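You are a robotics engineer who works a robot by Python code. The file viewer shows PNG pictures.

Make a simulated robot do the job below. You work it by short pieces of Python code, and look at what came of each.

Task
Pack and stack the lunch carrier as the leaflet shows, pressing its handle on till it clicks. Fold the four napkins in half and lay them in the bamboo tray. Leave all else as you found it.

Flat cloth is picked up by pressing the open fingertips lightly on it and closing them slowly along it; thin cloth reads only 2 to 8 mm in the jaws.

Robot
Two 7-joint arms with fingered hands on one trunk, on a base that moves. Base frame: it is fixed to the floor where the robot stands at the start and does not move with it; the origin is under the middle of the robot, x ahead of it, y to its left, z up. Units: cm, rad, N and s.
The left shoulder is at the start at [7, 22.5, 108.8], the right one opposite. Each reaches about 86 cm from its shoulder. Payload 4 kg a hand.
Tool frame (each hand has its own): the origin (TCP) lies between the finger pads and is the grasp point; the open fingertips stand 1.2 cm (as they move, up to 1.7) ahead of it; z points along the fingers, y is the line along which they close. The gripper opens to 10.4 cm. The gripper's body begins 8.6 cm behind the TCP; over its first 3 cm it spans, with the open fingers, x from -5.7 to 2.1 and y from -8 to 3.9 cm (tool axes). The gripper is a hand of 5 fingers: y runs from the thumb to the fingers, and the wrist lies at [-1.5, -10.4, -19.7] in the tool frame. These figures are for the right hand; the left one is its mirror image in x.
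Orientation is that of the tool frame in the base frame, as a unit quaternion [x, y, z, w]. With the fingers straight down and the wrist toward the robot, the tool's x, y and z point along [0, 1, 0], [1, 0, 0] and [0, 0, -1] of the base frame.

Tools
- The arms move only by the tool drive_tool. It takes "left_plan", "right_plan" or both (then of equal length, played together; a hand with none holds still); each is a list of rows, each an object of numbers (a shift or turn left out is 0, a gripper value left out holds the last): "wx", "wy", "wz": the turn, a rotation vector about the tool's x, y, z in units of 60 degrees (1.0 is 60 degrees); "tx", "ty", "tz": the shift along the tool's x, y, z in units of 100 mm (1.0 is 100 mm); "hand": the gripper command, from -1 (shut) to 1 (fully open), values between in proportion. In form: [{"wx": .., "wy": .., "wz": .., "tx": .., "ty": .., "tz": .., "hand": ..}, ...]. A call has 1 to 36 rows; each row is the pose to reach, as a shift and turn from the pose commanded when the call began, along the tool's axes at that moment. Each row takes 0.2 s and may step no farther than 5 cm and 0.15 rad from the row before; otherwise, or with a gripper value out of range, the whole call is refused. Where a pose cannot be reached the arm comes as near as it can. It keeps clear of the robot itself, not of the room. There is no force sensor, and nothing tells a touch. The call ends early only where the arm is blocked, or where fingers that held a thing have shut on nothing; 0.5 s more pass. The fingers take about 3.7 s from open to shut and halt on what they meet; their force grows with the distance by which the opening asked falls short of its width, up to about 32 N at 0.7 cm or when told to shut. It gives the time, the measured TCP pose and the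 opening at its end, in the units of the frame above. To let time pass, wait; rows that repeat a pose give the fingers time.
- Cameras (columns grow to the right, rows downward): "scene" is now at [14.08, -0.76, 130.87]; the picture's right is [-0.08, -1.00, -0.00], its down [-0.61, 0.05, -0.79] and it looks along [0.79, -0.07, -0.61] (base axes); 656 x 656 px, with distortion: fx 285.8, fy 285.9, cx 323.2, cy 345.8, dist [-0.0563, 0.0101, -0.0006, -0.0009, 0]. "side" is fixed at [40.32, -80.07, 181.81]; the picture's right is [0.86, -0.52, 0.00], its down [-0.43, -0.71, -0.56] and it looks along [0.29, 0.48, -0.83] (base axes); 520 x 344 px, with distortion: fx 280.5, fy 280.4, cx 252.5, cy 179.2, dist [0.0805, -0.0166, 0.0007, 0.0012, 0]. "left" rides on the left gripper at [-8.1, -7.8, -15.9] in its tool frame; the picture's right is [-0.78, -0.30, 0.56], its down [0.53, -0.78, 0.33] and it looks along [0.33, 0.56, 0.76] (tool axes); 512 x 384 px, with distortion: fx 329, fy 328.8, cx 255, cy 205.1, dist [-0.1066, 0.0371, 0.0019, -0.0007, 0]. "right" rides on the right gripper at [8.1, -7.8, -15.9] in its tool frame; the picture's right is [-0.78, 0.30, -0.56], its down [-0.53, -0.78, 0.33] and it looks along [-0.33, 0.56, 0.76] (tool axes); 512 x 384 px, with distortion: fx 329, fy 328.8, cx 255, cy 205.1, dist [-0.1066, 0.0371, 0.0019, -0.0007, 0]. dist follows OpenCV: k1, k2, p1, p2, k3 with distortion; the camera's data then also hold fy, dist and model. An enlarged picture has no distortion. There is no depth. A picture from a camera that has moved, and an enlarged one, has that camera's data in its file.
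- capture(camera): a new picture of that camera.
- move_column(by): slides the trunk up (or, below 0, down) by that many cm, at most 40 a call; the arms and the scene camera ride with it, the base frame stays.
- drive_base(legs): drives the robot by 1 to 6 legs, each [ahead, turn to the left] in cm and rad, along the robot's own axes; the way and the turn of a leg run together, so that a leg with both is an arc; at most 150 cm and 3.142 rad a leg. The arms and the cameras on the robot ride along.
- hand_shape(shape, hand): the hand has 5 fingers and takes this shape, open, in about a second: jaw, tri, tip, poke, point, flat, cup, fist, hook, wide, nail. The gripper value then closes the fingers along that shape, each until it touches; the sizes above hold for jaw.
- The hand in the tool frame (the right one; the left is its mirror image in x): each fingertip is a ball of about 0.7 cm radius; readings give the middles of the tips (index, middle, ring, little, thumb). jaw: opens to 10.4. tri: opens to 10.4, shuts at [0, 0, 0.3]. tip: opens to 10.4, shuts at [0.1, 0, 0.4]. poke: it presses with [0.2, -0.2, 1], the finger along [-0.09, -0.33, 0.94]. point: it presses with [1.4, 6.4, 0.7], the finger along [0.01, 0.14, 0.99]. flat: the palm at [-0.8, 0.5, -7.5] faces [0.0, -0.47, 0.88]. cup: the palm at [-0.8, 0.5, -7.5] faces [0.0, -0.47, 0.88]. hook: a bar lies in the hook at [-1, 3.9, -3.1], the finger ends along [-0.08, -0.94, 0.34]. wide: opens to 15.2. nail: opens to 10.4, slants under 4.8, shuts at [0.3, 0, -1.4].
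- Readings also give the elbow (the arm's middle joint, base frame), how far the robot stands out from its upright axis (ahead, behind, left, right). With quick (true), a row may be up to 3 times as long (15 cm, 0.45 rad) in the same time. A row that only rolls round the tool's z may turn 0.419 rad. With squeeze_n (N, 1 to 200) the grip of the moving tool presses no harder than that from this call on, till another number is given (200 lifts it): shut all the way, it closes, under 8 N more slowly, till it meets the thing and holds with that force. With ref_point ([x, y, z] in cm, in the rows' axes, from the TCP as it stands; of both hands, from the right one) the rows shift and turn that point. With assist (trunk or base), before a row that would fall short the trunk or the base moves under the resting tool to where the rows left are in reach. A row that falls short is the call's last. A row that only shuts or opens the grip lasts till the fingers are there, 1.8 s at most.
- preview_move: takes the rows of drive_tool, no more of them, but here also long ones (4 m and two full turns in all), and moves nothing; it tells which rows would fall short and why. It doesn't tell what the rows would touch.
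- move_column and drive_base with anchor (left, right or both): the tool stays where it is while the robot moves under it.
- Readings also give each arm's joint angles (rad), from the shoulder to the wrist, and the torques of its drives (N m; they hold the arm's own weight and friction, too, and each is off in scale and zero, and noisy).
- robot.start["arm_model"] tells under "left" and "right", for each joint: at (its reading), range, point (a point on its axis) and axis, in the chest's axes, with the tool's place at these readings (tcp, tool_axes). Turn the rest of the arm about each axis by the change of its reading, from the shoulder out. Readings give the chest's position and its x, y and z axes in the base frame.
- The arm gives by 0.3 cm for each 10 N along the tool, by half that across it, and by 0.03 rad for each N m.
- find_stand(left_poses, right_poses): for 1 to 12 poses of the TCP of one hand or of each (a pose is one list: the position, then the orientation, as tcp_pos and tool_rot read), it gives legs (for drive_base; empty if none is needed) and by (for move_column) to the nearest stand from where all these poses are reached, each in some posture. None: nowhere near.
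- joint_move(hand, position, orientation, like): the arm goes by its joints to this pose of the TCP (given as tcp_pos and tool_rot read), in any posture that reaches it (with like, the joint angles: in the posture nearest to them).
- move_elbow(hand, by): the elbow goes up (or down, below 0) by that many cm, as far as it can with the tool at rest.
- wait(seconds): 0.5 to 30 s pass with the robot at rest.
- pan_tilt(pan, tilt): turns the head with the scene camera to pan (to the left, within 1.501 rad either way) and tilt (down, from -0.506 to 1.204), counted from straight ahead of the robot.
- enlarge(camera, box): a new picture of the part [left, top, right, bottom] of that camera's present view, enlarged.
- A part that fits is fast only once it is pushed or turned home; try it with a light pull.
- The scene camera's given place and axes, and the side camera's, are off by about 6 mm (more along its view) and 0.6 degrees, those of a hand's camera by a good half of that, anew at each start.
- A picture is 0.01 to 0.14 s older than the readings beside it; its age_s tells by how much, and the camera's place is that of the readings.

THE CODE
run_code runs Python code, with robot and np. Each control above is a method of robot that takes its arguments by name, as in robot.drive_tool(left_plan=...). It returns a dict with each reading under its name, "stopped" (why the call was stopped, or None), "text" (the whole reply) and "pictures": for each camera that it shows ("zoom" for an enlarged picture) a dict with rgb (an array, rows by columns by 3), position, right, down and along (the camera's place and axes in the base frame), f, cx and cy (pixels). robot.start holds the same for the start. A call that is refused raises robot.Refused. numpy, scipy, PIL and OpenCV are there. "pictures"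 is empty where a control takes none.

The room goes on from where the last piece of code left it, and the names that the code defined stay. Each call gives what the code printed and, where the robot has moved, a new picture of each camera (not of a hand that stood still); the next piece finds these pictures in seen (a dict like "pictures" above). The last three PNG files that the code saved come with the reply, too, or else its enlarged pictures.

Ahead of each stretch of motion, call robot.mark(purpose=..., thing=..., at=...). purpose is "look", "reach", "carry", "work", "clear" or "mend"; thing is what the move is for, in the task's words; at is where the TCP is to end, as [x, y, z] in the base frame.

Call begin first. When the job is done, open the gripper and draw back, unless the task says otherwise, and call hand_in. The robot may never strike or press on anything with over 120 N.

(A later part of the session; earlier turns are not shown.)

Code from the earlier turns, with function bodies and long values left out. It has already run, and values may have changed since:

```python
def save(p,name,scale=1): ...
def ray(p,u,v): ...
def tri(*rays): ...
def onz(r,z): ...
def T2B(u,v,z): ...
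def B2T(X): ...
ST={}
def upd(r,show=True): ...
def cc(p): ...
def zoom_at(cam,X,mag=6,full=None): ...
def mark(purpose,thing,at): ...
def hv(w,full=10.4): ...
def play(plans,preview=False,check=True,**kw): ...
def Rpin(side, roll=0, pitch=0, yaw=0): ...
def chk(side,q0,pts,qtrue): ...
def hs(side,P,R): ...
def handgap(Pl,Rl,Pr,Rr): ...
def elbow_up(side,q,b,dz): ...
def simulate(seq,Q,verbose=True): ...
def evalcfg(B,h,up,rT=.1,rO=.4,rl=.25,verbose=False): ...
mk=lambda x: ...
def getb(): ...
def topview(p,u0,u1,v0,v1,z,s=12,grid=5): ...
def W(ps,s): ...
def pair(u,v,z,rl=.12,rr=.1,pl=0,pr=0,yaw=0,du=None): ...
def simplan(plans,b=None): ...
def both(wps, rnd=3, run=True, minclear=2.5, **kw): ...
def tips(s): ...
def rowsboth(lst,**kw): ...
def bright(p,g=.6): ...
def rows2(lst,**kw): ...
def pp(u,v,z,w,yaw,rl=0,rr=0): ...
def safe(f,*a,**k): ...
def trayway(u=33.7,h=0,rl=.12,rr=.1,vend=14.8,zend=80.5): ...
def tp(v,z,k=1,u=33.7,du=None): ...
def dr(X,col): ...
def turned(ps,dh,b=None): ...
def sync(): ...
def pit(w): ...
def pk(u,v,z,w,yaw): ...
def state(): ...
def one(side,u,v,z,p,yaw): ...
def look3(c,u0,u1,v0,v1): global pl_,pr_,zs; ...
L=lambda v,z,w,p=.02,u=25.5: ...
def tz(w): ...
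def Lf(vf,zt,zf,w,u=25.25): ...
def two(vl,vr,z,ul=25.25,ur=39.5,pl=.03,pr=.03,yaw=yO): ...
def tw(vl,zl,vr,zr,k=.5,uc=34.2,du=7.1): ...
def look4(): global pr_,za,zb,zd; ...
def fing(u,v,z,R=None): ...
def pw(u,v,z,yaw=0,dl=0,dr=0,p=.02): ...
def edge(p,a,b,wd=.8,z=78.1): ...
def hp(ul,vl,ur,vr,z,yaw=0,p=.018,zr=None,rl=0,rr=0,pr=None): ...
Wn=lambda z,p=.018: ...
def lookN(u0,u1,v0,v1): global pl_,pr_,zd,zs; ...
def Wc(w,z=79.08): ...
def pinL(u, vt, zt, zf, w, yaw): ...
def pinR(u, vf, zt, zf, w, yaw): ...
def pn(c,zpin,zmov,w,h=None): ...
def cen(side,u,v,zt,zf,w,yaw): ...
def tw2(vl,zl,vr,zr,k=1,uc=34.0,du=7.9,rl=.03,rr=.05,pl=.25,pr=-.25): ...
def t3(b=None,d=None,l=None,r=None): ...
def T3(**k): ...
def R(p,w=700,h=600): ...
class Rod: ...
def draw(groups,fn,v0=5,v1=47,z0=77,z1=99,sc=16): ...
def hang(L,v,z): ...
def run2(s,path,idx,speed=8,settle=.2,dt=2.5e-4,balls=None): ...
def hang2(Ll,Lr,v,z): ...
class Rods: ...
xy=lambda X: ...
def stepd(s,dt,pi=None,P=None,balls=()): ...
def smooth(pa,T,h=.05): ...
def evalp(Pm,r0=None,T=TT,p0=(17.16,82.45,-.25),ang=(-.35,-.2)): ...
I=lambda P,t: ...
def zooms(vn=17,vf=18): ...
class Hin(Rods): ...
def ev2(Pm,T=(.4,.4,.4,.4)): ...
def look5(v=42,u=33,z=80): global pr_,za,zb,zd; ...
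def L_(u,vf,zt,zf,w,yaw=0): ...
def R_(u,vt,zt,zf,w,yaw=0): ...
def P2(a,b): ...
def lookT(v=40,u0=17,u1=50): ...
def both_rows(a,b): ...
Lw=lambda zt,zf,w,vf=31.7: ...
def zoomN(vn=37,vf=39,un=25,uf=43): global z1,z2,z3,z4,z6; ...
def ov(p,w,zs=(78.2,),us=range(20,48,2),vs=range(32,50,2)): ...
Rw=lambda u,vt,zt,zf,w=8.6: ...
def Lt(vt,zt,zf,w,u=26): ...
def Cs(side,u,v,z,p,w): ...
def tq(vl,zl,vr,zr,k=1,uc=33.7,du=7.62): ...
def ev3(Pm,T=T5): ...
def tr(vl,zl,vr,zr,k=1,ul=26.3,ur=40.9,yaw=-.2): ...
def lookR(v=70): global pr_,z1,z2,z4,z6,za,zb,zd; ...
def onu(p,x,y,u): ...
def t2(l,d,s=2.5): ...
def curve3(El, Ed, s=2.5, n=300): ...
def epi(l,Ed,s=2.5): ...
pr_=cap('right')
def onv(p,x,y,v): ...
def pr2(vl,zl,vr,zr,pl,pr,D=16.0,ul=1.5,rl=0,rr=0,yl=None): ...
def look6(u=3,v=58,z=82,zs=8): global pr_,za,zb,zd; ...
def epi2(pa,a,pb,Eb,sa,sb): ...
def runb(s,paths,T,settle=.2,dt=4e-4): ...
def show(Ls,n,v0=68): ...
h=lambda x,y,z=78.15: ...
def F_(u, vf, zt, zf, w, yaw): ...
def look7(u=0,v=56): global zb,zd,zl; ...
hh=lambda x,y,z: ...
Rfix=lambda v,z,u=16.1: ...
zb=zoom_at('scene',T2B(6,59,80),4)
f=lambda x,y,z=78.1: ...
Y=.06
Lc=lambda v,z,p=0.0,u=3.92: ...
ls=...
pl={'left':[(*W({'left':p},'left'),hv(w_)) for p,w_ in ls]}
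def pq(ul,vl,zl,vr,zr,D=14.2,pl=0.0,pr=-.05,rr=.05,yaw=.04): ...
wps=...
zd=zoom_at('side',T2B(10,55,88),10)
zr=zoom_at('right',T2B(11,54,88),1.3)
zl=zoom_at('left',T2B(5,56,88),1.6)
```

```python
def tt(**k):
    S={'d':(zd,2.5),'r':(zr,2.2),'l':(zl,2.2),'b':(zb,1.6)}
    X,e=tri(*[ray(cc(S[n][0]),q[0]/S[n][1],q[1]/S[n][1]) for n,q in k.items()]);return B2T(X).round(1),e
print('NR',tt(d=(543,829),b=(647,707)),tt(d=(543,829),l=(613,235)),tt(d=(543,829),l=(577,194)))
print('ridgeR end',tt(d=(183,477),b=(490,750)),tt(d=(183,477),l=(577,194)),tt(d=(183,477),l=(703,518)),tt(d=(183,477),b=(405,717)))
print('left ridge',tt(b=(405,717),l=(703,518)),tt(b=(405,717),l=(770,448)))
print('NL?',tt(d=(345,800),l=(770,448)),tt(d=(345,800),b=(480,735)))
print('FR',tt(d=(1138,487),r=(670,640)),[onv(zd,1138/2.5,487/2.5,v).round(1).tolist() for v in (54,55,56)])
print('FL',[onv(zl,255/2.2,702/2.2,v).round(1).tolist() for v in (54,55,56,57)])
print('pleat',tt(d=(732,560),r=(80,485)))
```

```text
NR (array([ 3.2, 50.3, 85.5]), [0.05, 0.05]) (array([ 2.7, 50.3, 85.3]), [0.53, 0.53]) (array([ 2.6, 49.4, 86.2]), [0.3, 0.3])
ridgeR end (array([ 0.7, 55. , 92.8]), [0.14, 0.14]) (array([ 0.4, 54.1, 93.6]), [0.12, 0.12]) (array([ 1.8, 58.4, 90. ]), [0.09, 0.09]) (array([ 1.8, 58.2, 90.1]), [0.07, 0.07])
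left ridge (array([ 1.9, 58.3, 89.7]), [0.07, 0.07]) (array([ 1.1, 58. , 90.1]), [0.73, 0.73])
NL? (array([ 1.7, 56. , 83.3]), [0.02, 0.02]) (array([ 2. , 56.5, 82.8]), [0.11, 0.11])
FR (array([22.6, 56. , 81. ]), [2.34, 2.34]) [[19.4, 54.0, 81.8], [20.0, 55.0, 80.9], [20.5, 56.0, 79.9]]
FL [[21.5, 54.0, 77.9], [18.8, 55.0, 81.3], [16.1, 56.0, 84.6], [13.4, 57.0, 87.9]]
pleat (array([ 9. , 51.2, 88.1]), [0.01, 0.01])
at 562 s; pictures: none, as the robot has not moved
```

```python
def lay(ul,vl,zl,vr,zr,k=1,D=14.8,rl=0,rr=0):
    du=np.sqrt(D**2-(vr-vl)**2-(zr-zl)**2);yaw=np.arctan2(vr-vl,du)*.5
    return {'left':(np.array([ul,vl,zl]),Rpin('left',rl,.25*k,yaw)),'right':(np.array([ul+du,vr,zr]),Rpin('right',rr,-.25*k,yaw))}
b0=getb();Q0={s:np.array(ST[s+'_joint angles']) for s in('left','right')}
LAY=[('pre',lay(22,40,90,40,92.5,.4,14.5)),('rim0',lay(24.5,33,87,33,90.5,.6)),('rim1',lay(25.3,26,86.3,25,89.5,.9)),('in',lay(26.5,21,85,19,86.3,1)),('dn',lay(27.3,18.6,83.3,16.3,83.7,1)),('end',lay(27.6,17.8,82.7,15.3,82.8,1))]
for dz in (0,-6,-12):
    print(dz);b1=(b0[0],b0[1],b0[2]-.255,b0[3]);b2=(*b1[:3],b0[3]+dz)
    simulate([('pre',b1,LAY[0][1]),('col',b2,LAY[0][1])]+[(n,b2,p) for n,p in LAY[1:]],Q0)
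```

```text
0
pre       | l e0.0 mg0.37(j4) j4 1.70 cl45 el[ 15.  81. 117.] | r e0.0 mg0.65(j4) j4 1.27 cl12 el[ 17.  10. 123.] gap6.1
col       | l e0.0 mg0.81(j4) j4 1.70 cl45 el[ 15.  81. 117.] | r e0.0 mg0.83(j2) j4 1.27 cl17 el[ 17.  10. 123.] gap6.1
rim0      | l e0.0 mg0.66(j2) j4 1.40 cl40 el[ 16.  74. 115.] | r e0.0 mg0.83(j2) j4 1.12 cl16 el[ 17.   9. 123.] gap6.4
rim1      | l e0.0 mg0.46(j2) j4 1.13 cl37 el[ 16.  67. 114.] | r e0.0 mg0.88(j2) j4 1.06 cl15 el[ 15.   7. 124.] gap6.3
in        | l e0.0 mg0.24(j2) j4 0.79 cl34 el[ 14.  60. 113.] | r e0.0 mg0.78(j4) j4 0.81 cl13 el[ 15.   8. 122.] gap6.7
dn        | l e0.1 mg0.06(j2) j4 0.43 cl34 el[ 13.  54. 115.] | r e0.0 mg0.50(j4) j4 0.54 cl10 el[ 16.  11. 121.] gap6.8
end       | l e0.8 mg0.00(j2) j4 0.31 cl33 el[ 13.  53. 116.] | r e0.0 mg0.34(j4) j4 0.38 cl9 el[ 16.  13. 120.] gap6.9
-6
pre       | l e0.0 mg0.37(j4) j4 1.70 cl45 el[ 15.  81. 117.] | r e0.0 mg0.65(j4) j4 1.27 cl12 el[ 17.  10. 123.] gap6.1
col       | l e0.0 mg0.67(j4) j4 1.84 cl44 el[ 16.  82. 113.] | r e0.0 mg0.83(j2) j4 1.40 cl12 el[ 18.   9. 120.] gap6.1
rim0      | l e0.0 mg0.70(j4) j4 1.57 cl40 el[ 17.  75. 111.] | r e0.0 mg0.89(j2) j4 1.26 cl13 el[ 17.   7. 120.] gap6.4
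rim1      | l e0.0 mg0.52(j2) j4 1.33 cl37 el[ 17.  69. 110.] | r e0.0 mg0.95(j2) j4 1.21 cl12 el[ 15.   5. 121.] gap6.3
in        | l e0.0 mg0.34(j2) j4 1.05 cl34 el[ 17.  63. 109.] | r e0.0 mg0.95(j6) j4 1.02 cl11 el[ 15.   5. 119.] gap6.7
dn        | l e0.0 mg0.21(j2) j4 0.83 cl34 el[ 15.  59. 109.] | r e0.0 mg0.81(j4) j4 0.84 cl10 el[ 15.   6. 118.] gap6.8
end       | l e0.0 mg0.15(j2) j4 0.73 cl33 el[ 15.  57. 110.] | r e0.0 mg0.73(j4) j4 0.77 cl9 el[ 15.   7. 117.] gap6.9
-12
pre       | l e0.0 mg0.37(j4) j4 1.70 cl45 el[ 15.  81. 117.] | r e0.0 mg0.65(j4) j4 1.27 cl12 el[ 17.  10. 123.] gap6.1
col       | l e0.0 mg0.56(j4) j4 1.96 cl44 el[ 17.  83. 110.] | r e0.0 mg0.84(j2) j4 1.48 cl9 el[ 18.   8. 117.] gap6.1
rim0      | l e0.0 mg0.59(j4) j4 1.70 cl40 el[ 19.  76. 108.] | r e0.0 mg0.92(j2) j4 1.36 cl9 el[ 17.   6. 117.] gap6.4
rim1      | l e0.0 mg0.55(j2) j4 1.48 cl37 el[ 19.  70. 106.] | r e0.0 mg0.88(j6) j4 1.32 cl8 el[ 15.   3. 118.] gap6.3
in        | l e0.0 mg0.39(j2) j4 1.23 cl34 el[ 19.  65. 106.] | r e0.0 mg0.87(j6) j4 1.16 cl7 el[ 14.   3. 116.] gap6.7
dn        | l e0.0 mg0.28(j2) j4 1.05 cl34 el[ 18.  61. 105.] | r e0.0 mg0.87(j6) j4 1.02 cl7 el[ 15.   3. 115.] gap6.8
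end       | l e0.0 mg0.24(j2) j4 0.97 cl33 el[ 17.  60. 105.] | r e0.0 mg0.88(j6) j4 0.97 cl6 el[ 15.   4. 115.] gap6.9
at 562 s; pictures: none, as the robot has not moved
```

```python
mark('carry','red napkin',T2B(22,40,90))
upd(robot.drive_base(legs=[[0,-0.255]]));sync();print(getb());state()
r=safe(both,[(lay(22,40,90,40,92.5,.4,14.6),-1,3.0)],squeeze_n=12)
if r is not None:
    upd(robot.move_column(by=-10,anchor='both'));sync();print(getb());state()
look6(27,38,85,6)
```

```text
(np.float64(-16.36665540014977), np.float64(46.11021930985417), -0.03164590723403879, np.float64(136.32))
left open 0.57 tcp [ 7.04 49.35 92.02] tips [[6.26, 48.42, 91.65], [7.89, 48.13, 91.72], [6.93, 49.67, 91.87]] tq [ 4.1   3.05  2.84 -0.49  0.47  0.26 -0.02]
right open 0.0 tcp [20.78 45.77 92.18] tips [[20.47, 46.36, 91.54], [21.95, 45.76, 91.8], [20.65, 44.88, 91.84]] tq [ 3.74 -0.71  2.2   0.23  0.01  0.13  0.04]
  sim left clear 44.7 margin (0.34, 4) j6min 0.62 err 0.0 q [ 0.88  0.48 -1.59  1.69  1.18 -0.62 -0.4 ]
  sim right clear 10.9 margin (0.6, 4) j6min 0.71 err 0.0 q [ 1.15  0.43 -1.62  1.27  1.71 -0.87 -0.93]
  hand gap 5.5
left t 566.7 at [77.41 20.15 89.97] err [ 0.038 -0.003 -0.03 ] rot err [ 0.002 -0.001 -0.002] open 0.57 q [0.869, 0.478, -1.574, 1.695, 1.18, -0.628, -0.412] chest z 136.32
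right t 566.7 at [91.47 23.1  92.54] err [ 0.051 -0.15   0.04 ] rot err [-0.001  0.001 -0.002] open 0.0 q [1.114, 0.435, -1.562, 1.272, 1.667, -0.901, -0.927] chest z 136.32
(np.float64(-16.386032485928038), np.float64(46.02233001274274), -0.031037780601544468, np.float64(126.54))
left open 0.57 tcp [21.98 40.03 90.03] tips [[21.45, 38.91, 89.77], [23.11, 39.03, 89.82], [21.79, 40.3, 89.85]] tq [ 9.15 -0.02  5.51 -2.25  0.52  0.43 -0.08]
right open 0.0 tcp [36.42 39.86 92.59] tips [[35.93, 40.32, 91.95], [37.52, 40.11, 92.14], [36.49, 39.05, 92.23]] tq [ 7.86 -0.97  3.32 -2.46  0.37  0.15 -0.04]
at 569 s; pictures: scene, right, left, side, l.png, b.png, d.png
```

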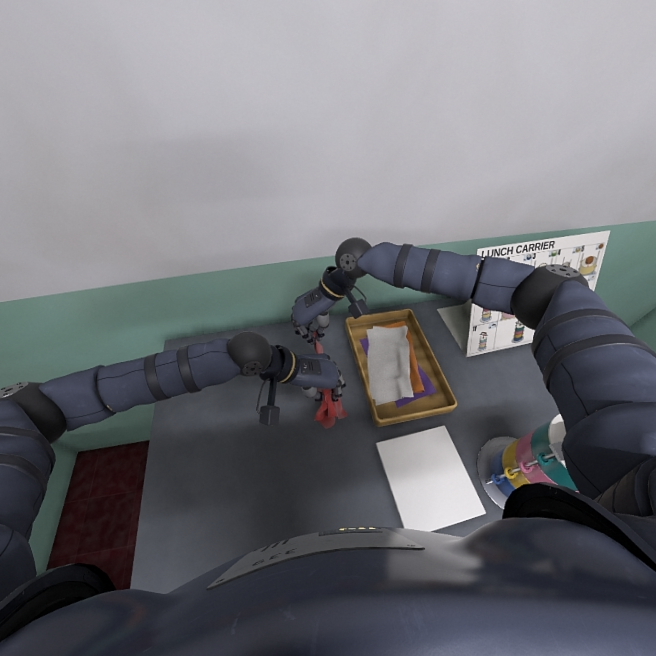

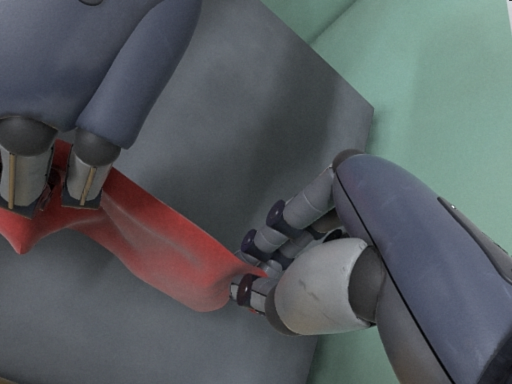

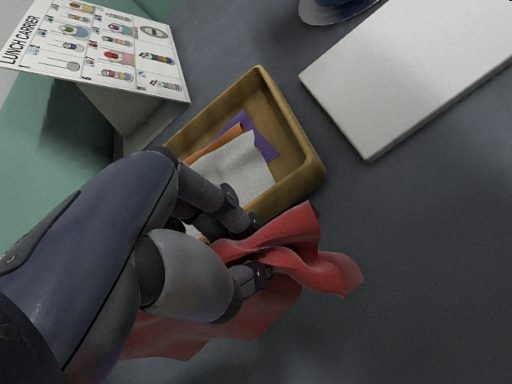

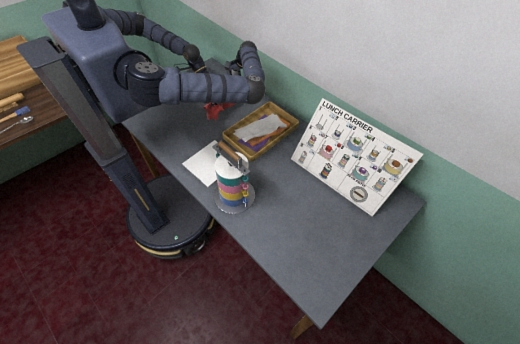

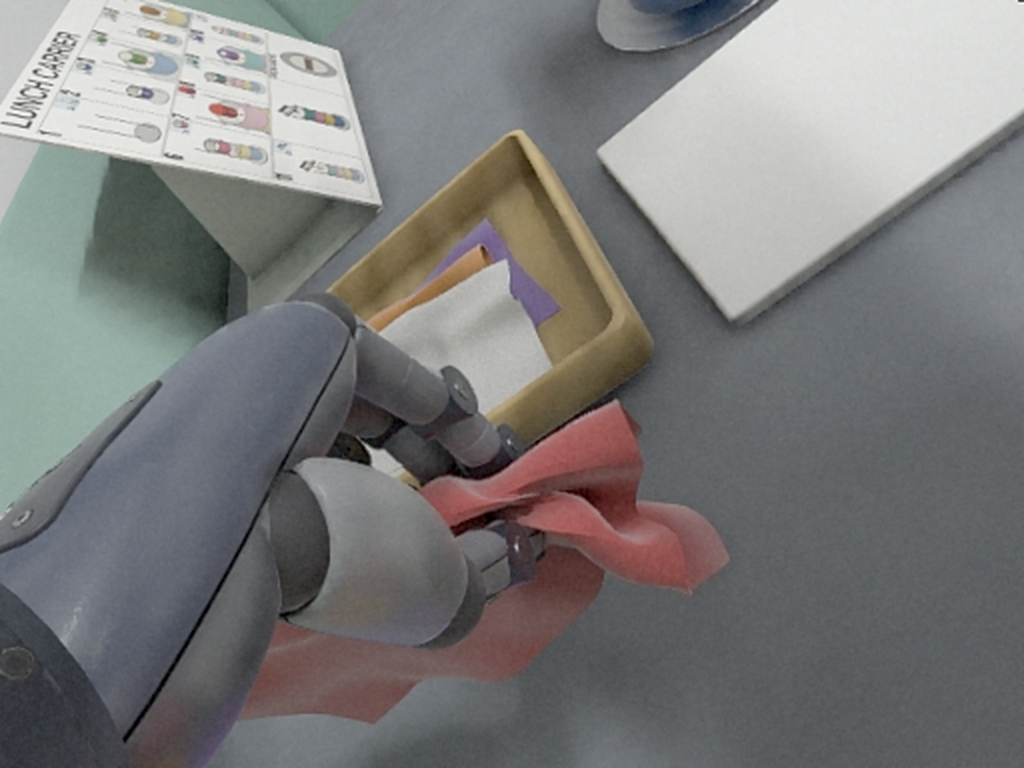

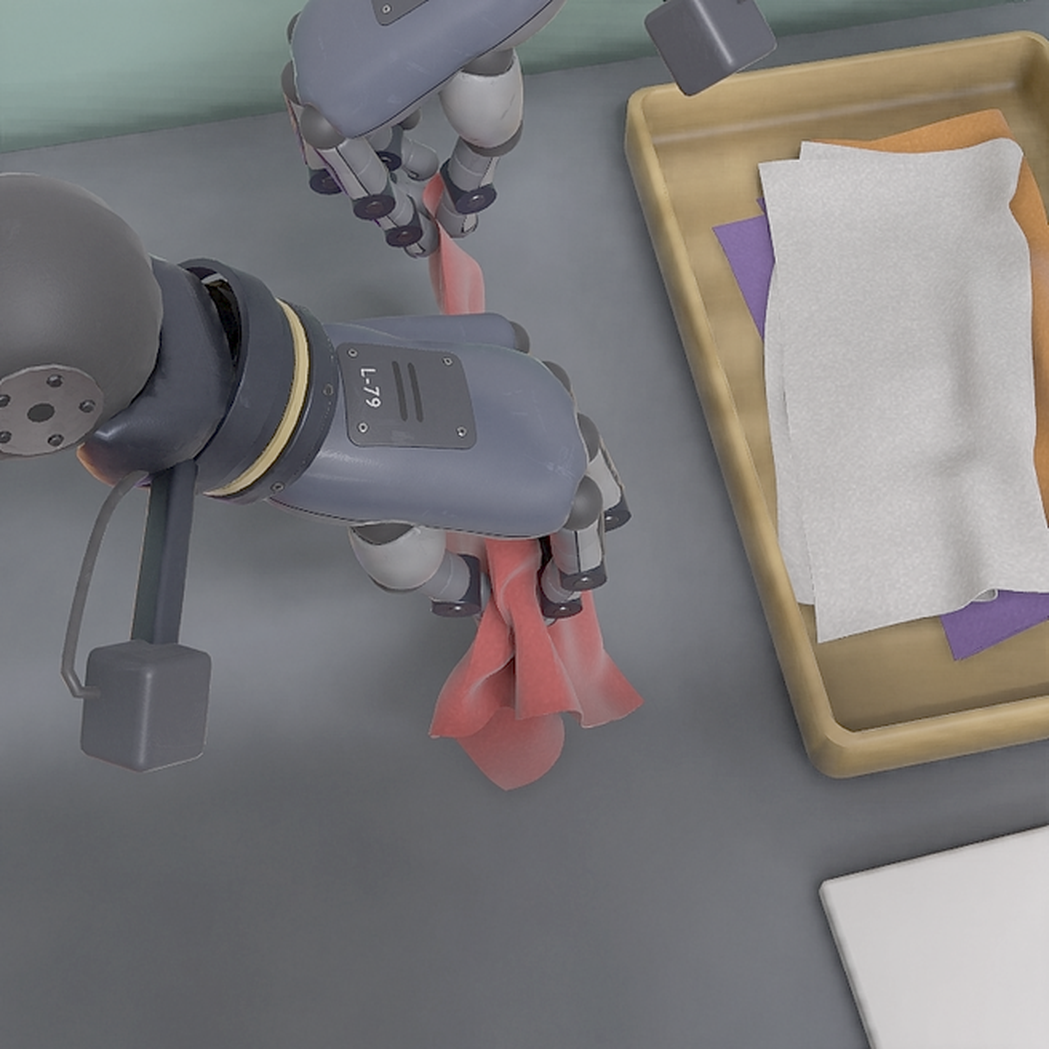

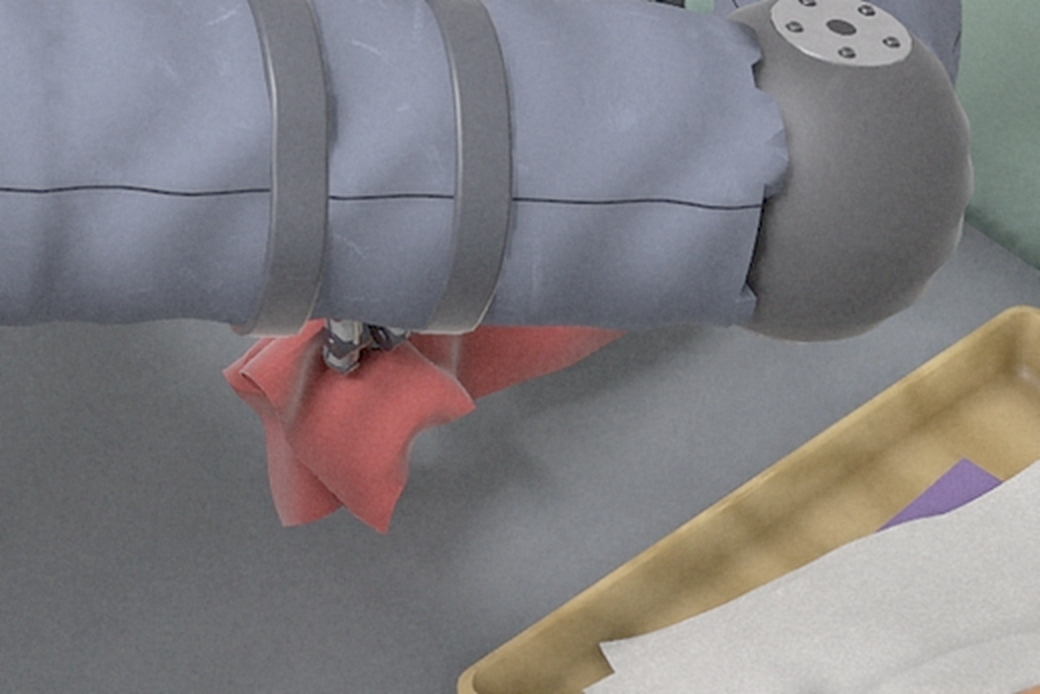

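```python
mark('carry','red napkin',T2B(27.2,19,84))
wps=[(lay(24.3,34,87,34,90.6,.6),-1,2.2),(lay(25.0,26.5,86.0,25.5,89.5,.9),-1,1.8),(lay(26.4,21.5,85.0,19.5,86.8,1,14.9),-1,1.4),(lay(27.2,19.0,83.9,16.8,84.6,1,15.0),-1,1.0)]
safe(both,wps,squeeze_n=12);state();look4()
```

```text
sim left clear 33.6 margin (0.28, 2) j6min 0.63 err 0.0 q [ 0.92 -0.13 -1.45  1.01  1.52 -0.64 -0.8 ]
  sim right clear 8.1 margin (0.89, 6) j6min 1.01 err 0.0 q [ 1.19  0.66 -1.53  0.99  1.83 -1.12 -1.33]
  hand gap 6.3
left t 573.8 at [87.    0.74 83.84] err [ 0.028 -0.026 -0.06 ] rot err [-0.004  0.008  0.001] open 0.57 q [0.939, -0.124, -1.484, 1.011, 1.573, -0.628, -0.81] chest z 126.36
right t 573.8 at [101.97   1.82  84.52] err [ 0.051  0.012 -0.08 ] rot err [-0.001 -0.004  0.   ] open 0.0 q [1.176, 0.658, -1.497, 1.002, 1.796, -1.129, -1.319] chest z 126.36
left open 0.57 tcp [27.22 18.97 83.84] tips [[26.61, 17.86, 83.76], [28.27, 17.87, 83.77], [27.05, 19.23, 83.62]] tq [11.12 -7.07  4.77 -1.43  0.91 -0.04  0.11]
right open 0.0 tcp [42.07 16.8  84.52] tips [[41.62, 17.19, 83.82], [43.2, 16.9, 84.04], [42.09, 15.94, 84.29]] tq [ 8.99  1.95  2.01 -2.4   0.33 -0.12  0.01]
at 574 s; pictures: scene, right, left, side, l.png, b.png, d.png
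```

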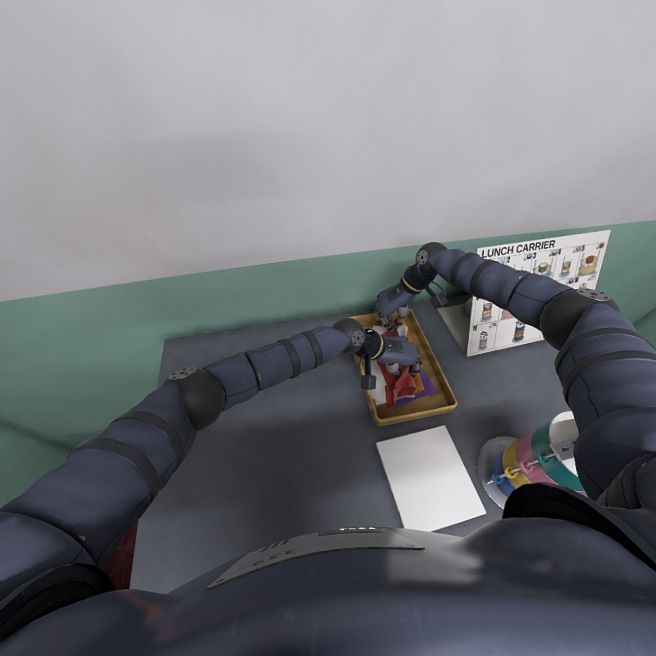

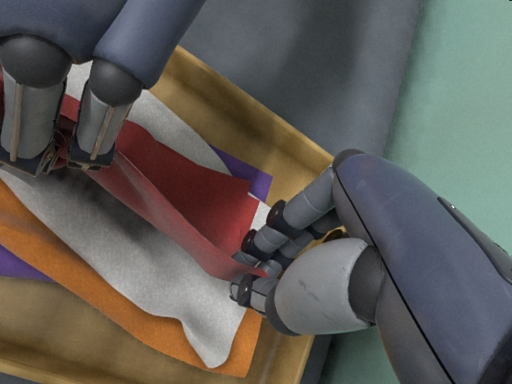

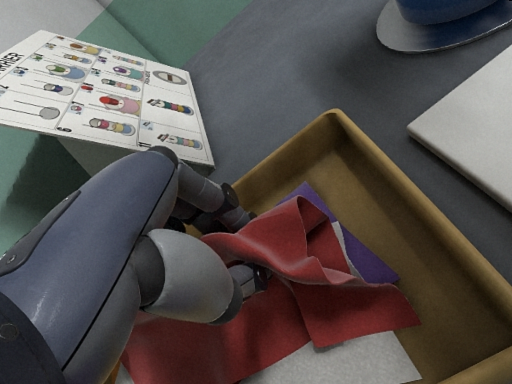

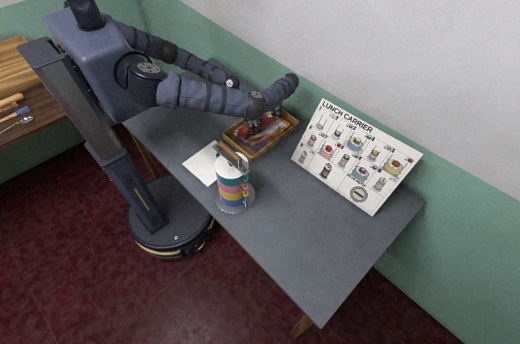

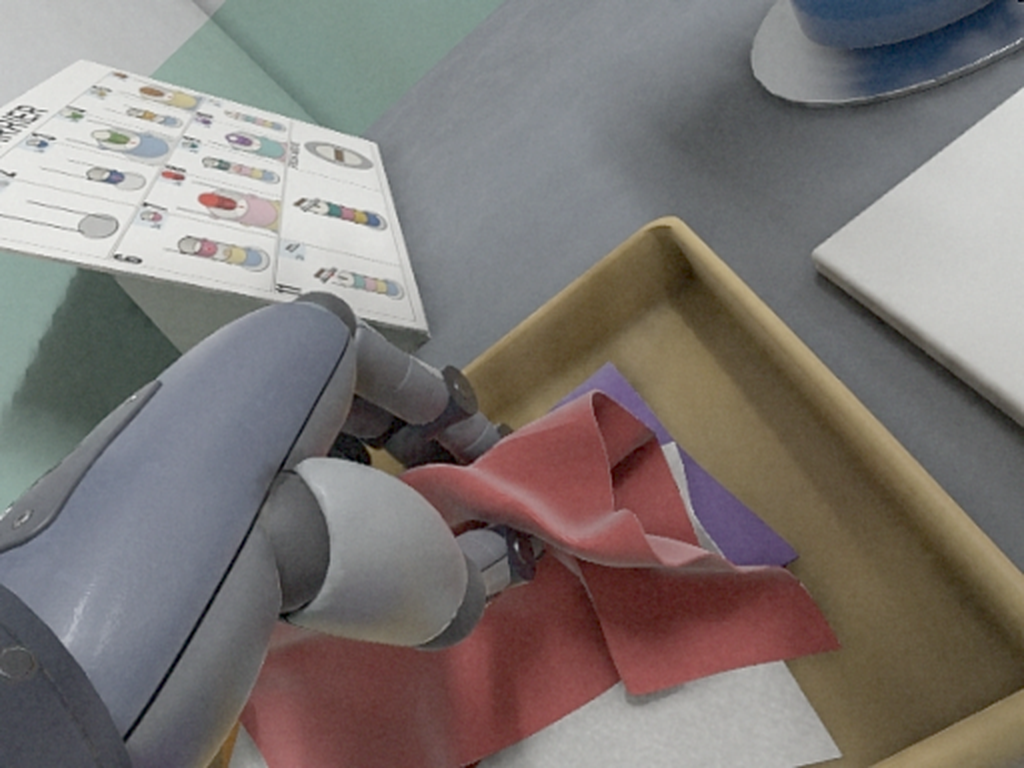

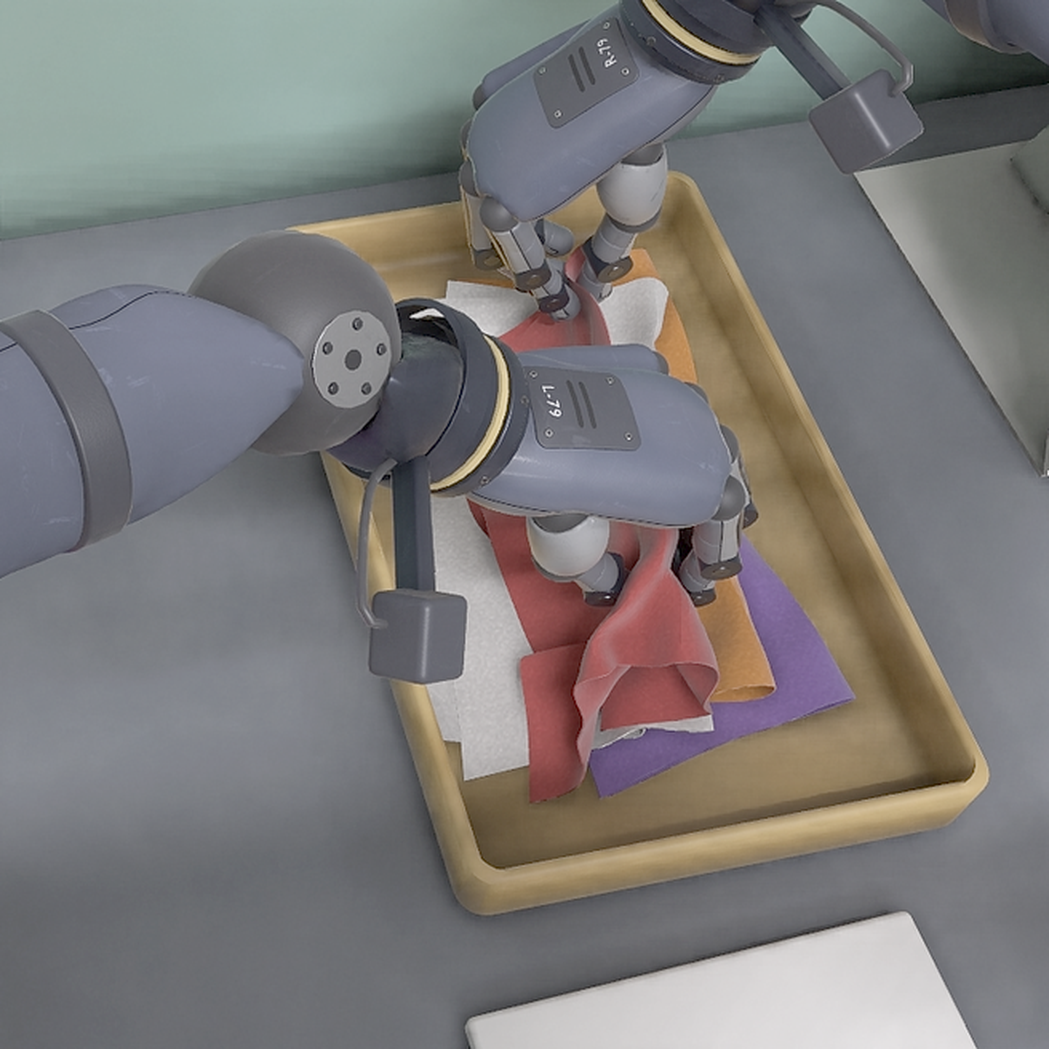

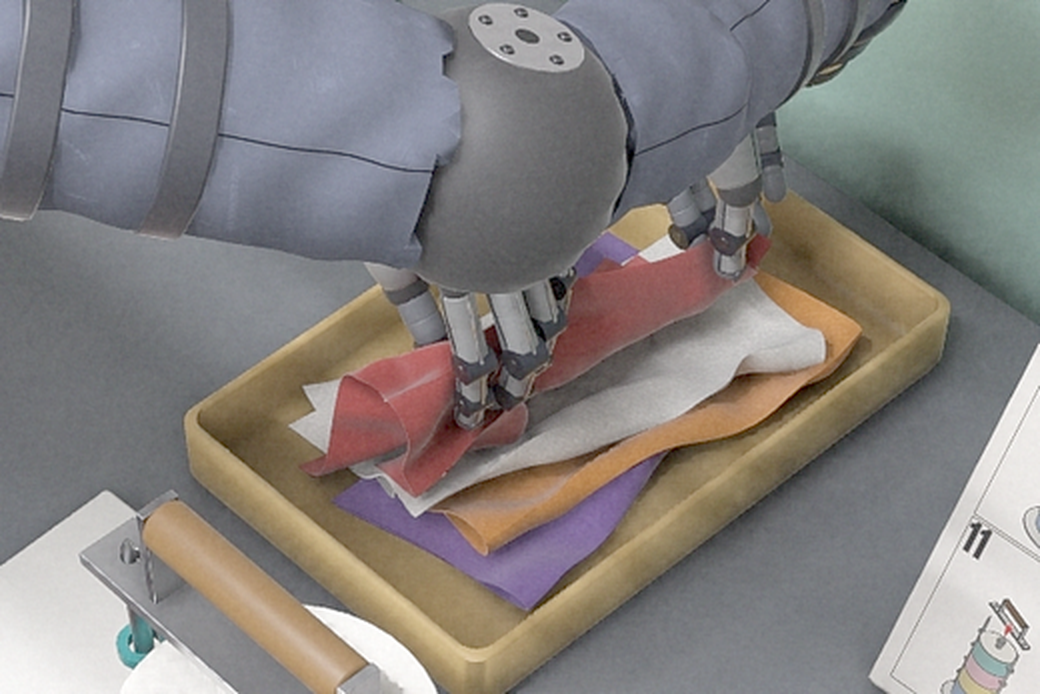

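```python
look4()
print(state() if callable(state) else state)
```

```text
left open 0.57 tcp [27.22 18.97 83.84] tips [[26.61, 17.86, 83.76], [28.27, 17.87, 83.77], [27.05, 19.23, 83.62]] tq [11.12 -7.07  4.77 -1.43  0.91 -0.04  0.11]
right open 0.0 tcp [42.07 16.8  84.52] tips [[41.62, 17.19, 83.82], [43.2, 16.9, 84.04], [42.09, 15.94, 84.29]] tq [ 8.99  1.95  2.01 -2.4   0.33 -0.12  0.01]
None
at 577 s; pictures: l.png, b.png, d.png
```

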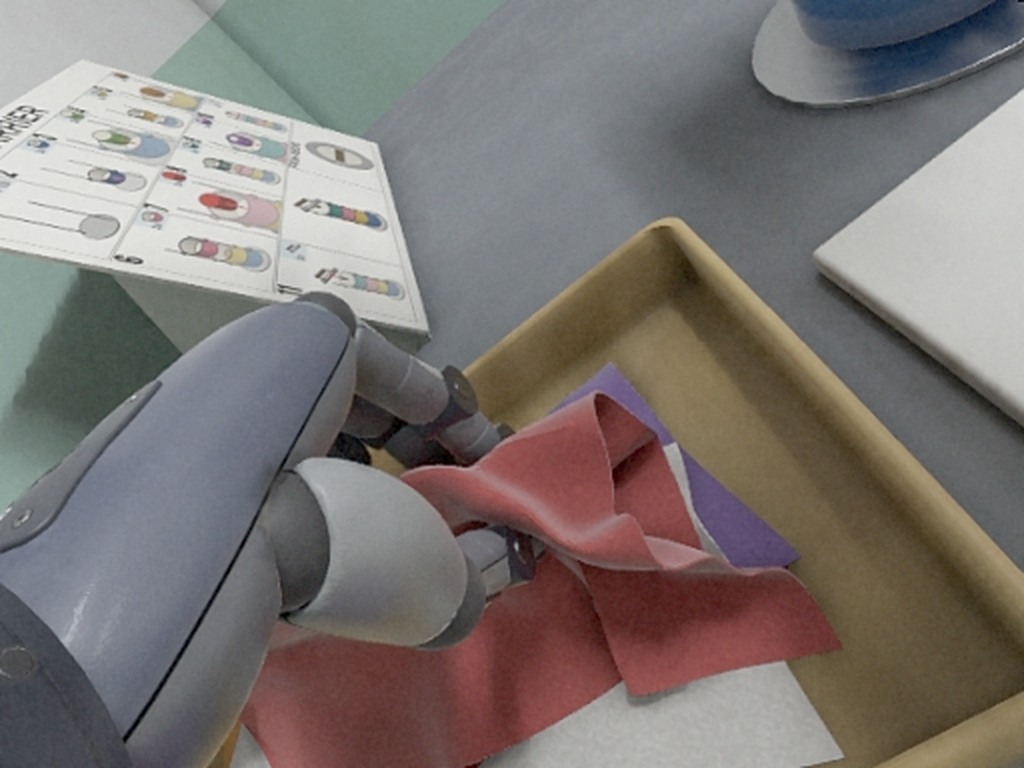

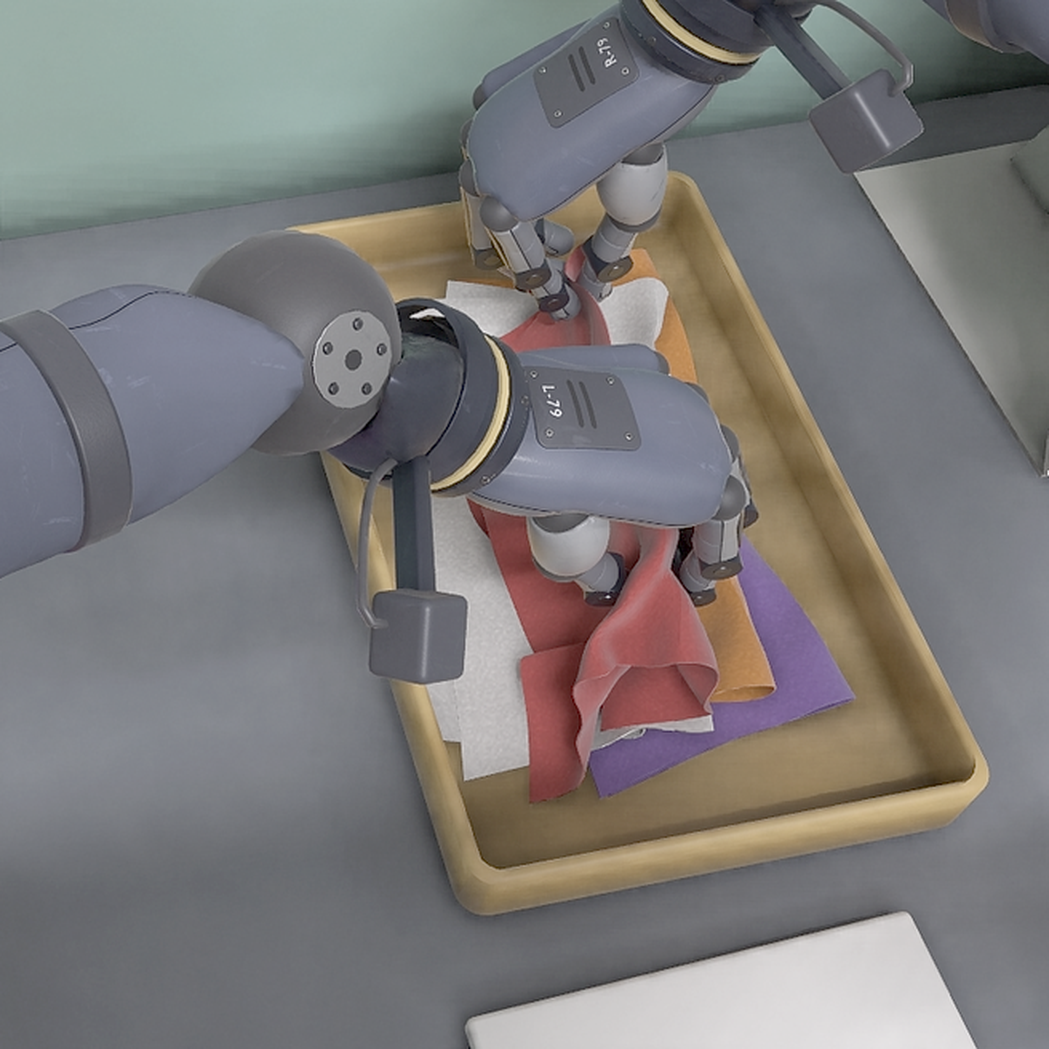

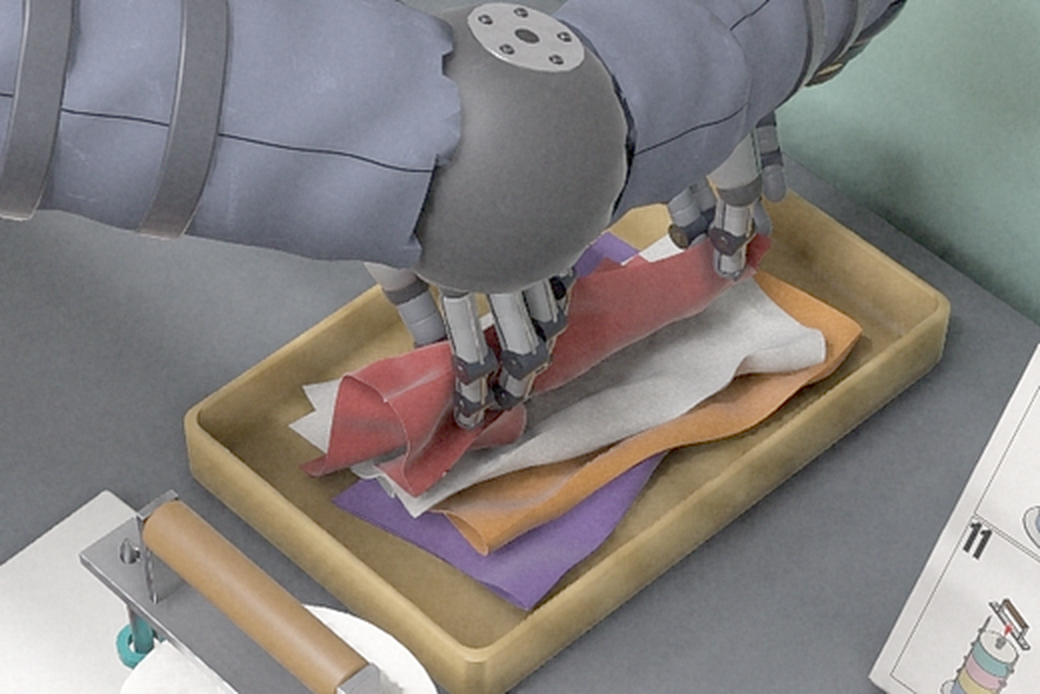

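```python
print('top near',T3(b=(530,802),l=(840,650),d=(303,468)))
print('pleat',T3(b=(522,657),l=(635,697)))
print('arch top',T3(b=(708,667),l=(597,393),d=(387,404)))
print('bottom bend',T3(b=(709,714),l=(655,435),d=(415,497)))
print('bottom corner',T3(b=(603,729),l=(703,548)))
print('bottom corner',T3(b=(603,729),d=(380,464)))
save(bright(pr_),'r.png',2)
z1=zoom_at('left',T2B(24,20,81),2);save(bright(z1),'z1.png',2)
z2=zoom_at('scene',T2B(24,20,81),6);save(bright(z2),'z2.png',1.6)
```

```text
top near (array([21.44, 24.34, 78.4 ]), [0.05, 0.05, 0.04])
pleat (array([27.03, 23.17, 79.71]), [0.07, 0.07])
arch top (array([22.39, 18.8 , 86.36]), [0.18, 0.09, 0.14])
bottom bend (array([22.43, 17.12, 81.57]), [0.13, 0.07, 0.13])
bottom corner (array([22.71, 21.49, 81.6 ]), [0.14, 0.14])
bottom corner (array([23.44, 20.93, 79.83]), [0.11, 0.11])
at 577 s; pictures: r.png, z1.png, z2.png
```

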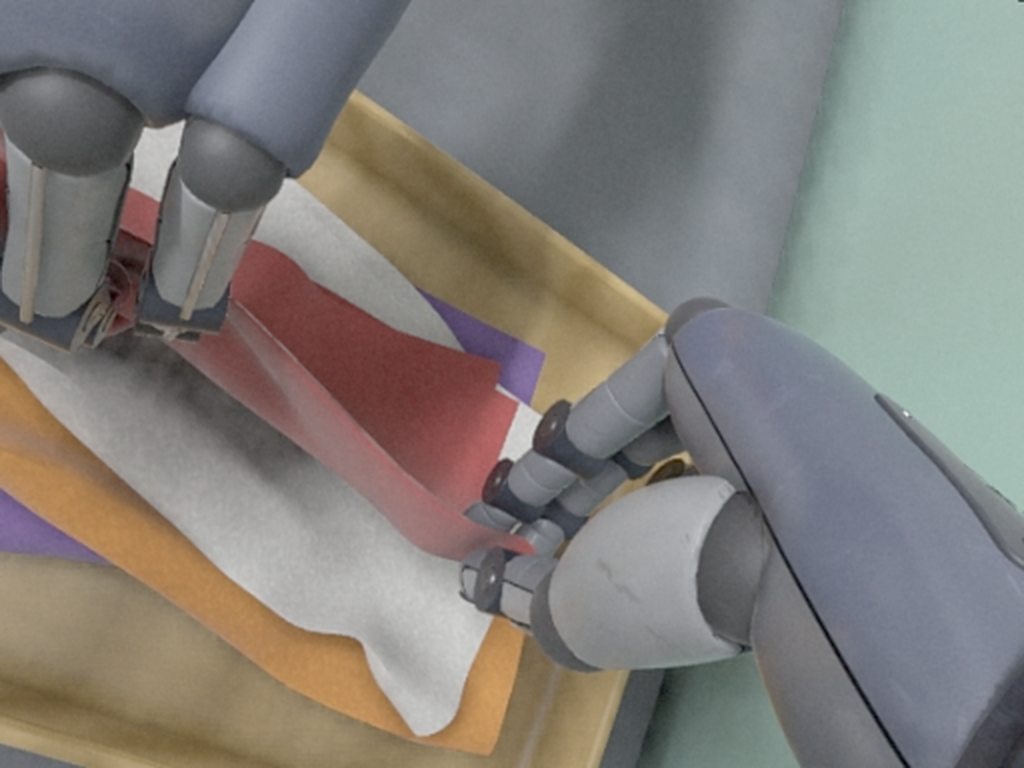

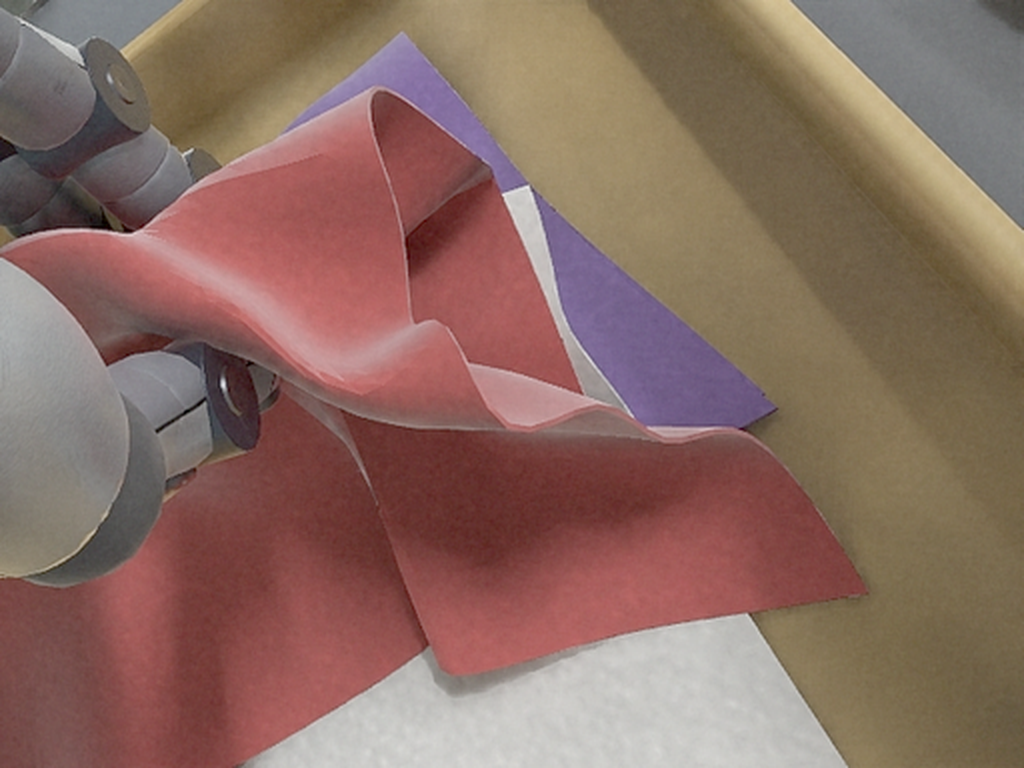

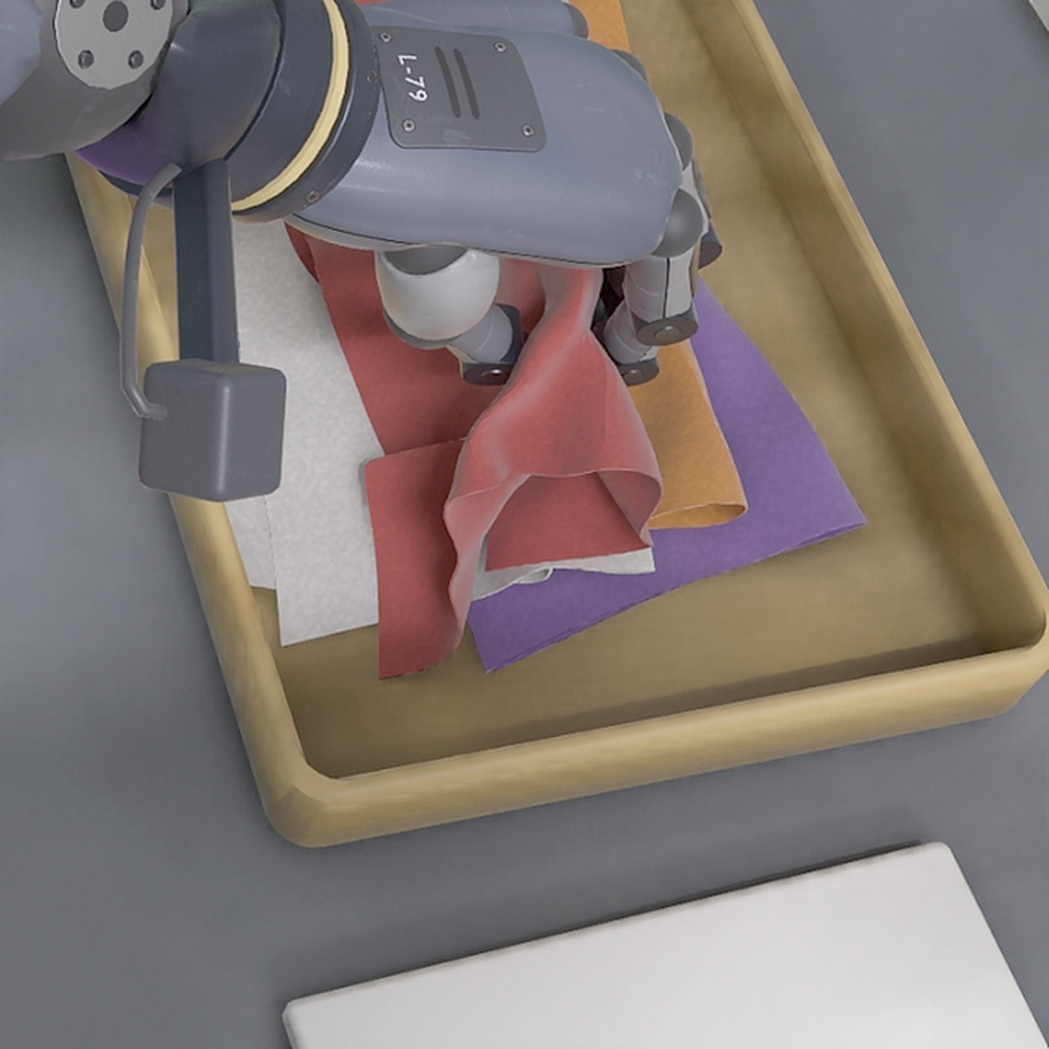

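```python
for nm,p in (('A',(500,364)),('B',(517,403)),('notch',(497,387)),('mid',(388,327)),('mid2',(270,245))):
    r=ray(cc(pr_),p[0]/2,p[1]/2)
    print(nm,[B2T(onz(r,z)).round(1) for z in (80,80.5,81)])
z1=zoom_at('right',T2B(43,22,81),3);save(bright(z1),'z1.png',2)
z2=zoom_at('scene',T2B(42,22,81),6);save(bright(z2),'z2.png',1.6)
z3=zoom_at('side',T2B(33,20,81),6);save(bright(z3),'z3.png',2.4)
```

```text
A [array([41.5, 23.5, 80. ]), array([41.3, 23.3, 80.5]), array([41.1, 23.1, 81. ])]
B [array([42.7, 22.5, 80. ]), array([42.5, 22.3, 80.5]), array([42.3, 22.1, 81. ])]
notch [array([41.7, 22.6, 80. ]), array([41.6, 22.4, 80.5]), array([41.4, 22.2, 81. ])]
mid [array([37.2, 22.5, 80. ]), array([37.1, 22.3, 80.5]), array([37. , 22.1, 81. ])]
mid2 [array([32.5, 22.8, 80. ]), array([32.5, 22.6, 80.5]), array([32.5, 22.4, 81. ])]
at 577 s; pictures: z1.png, z2.png, z3.png
```

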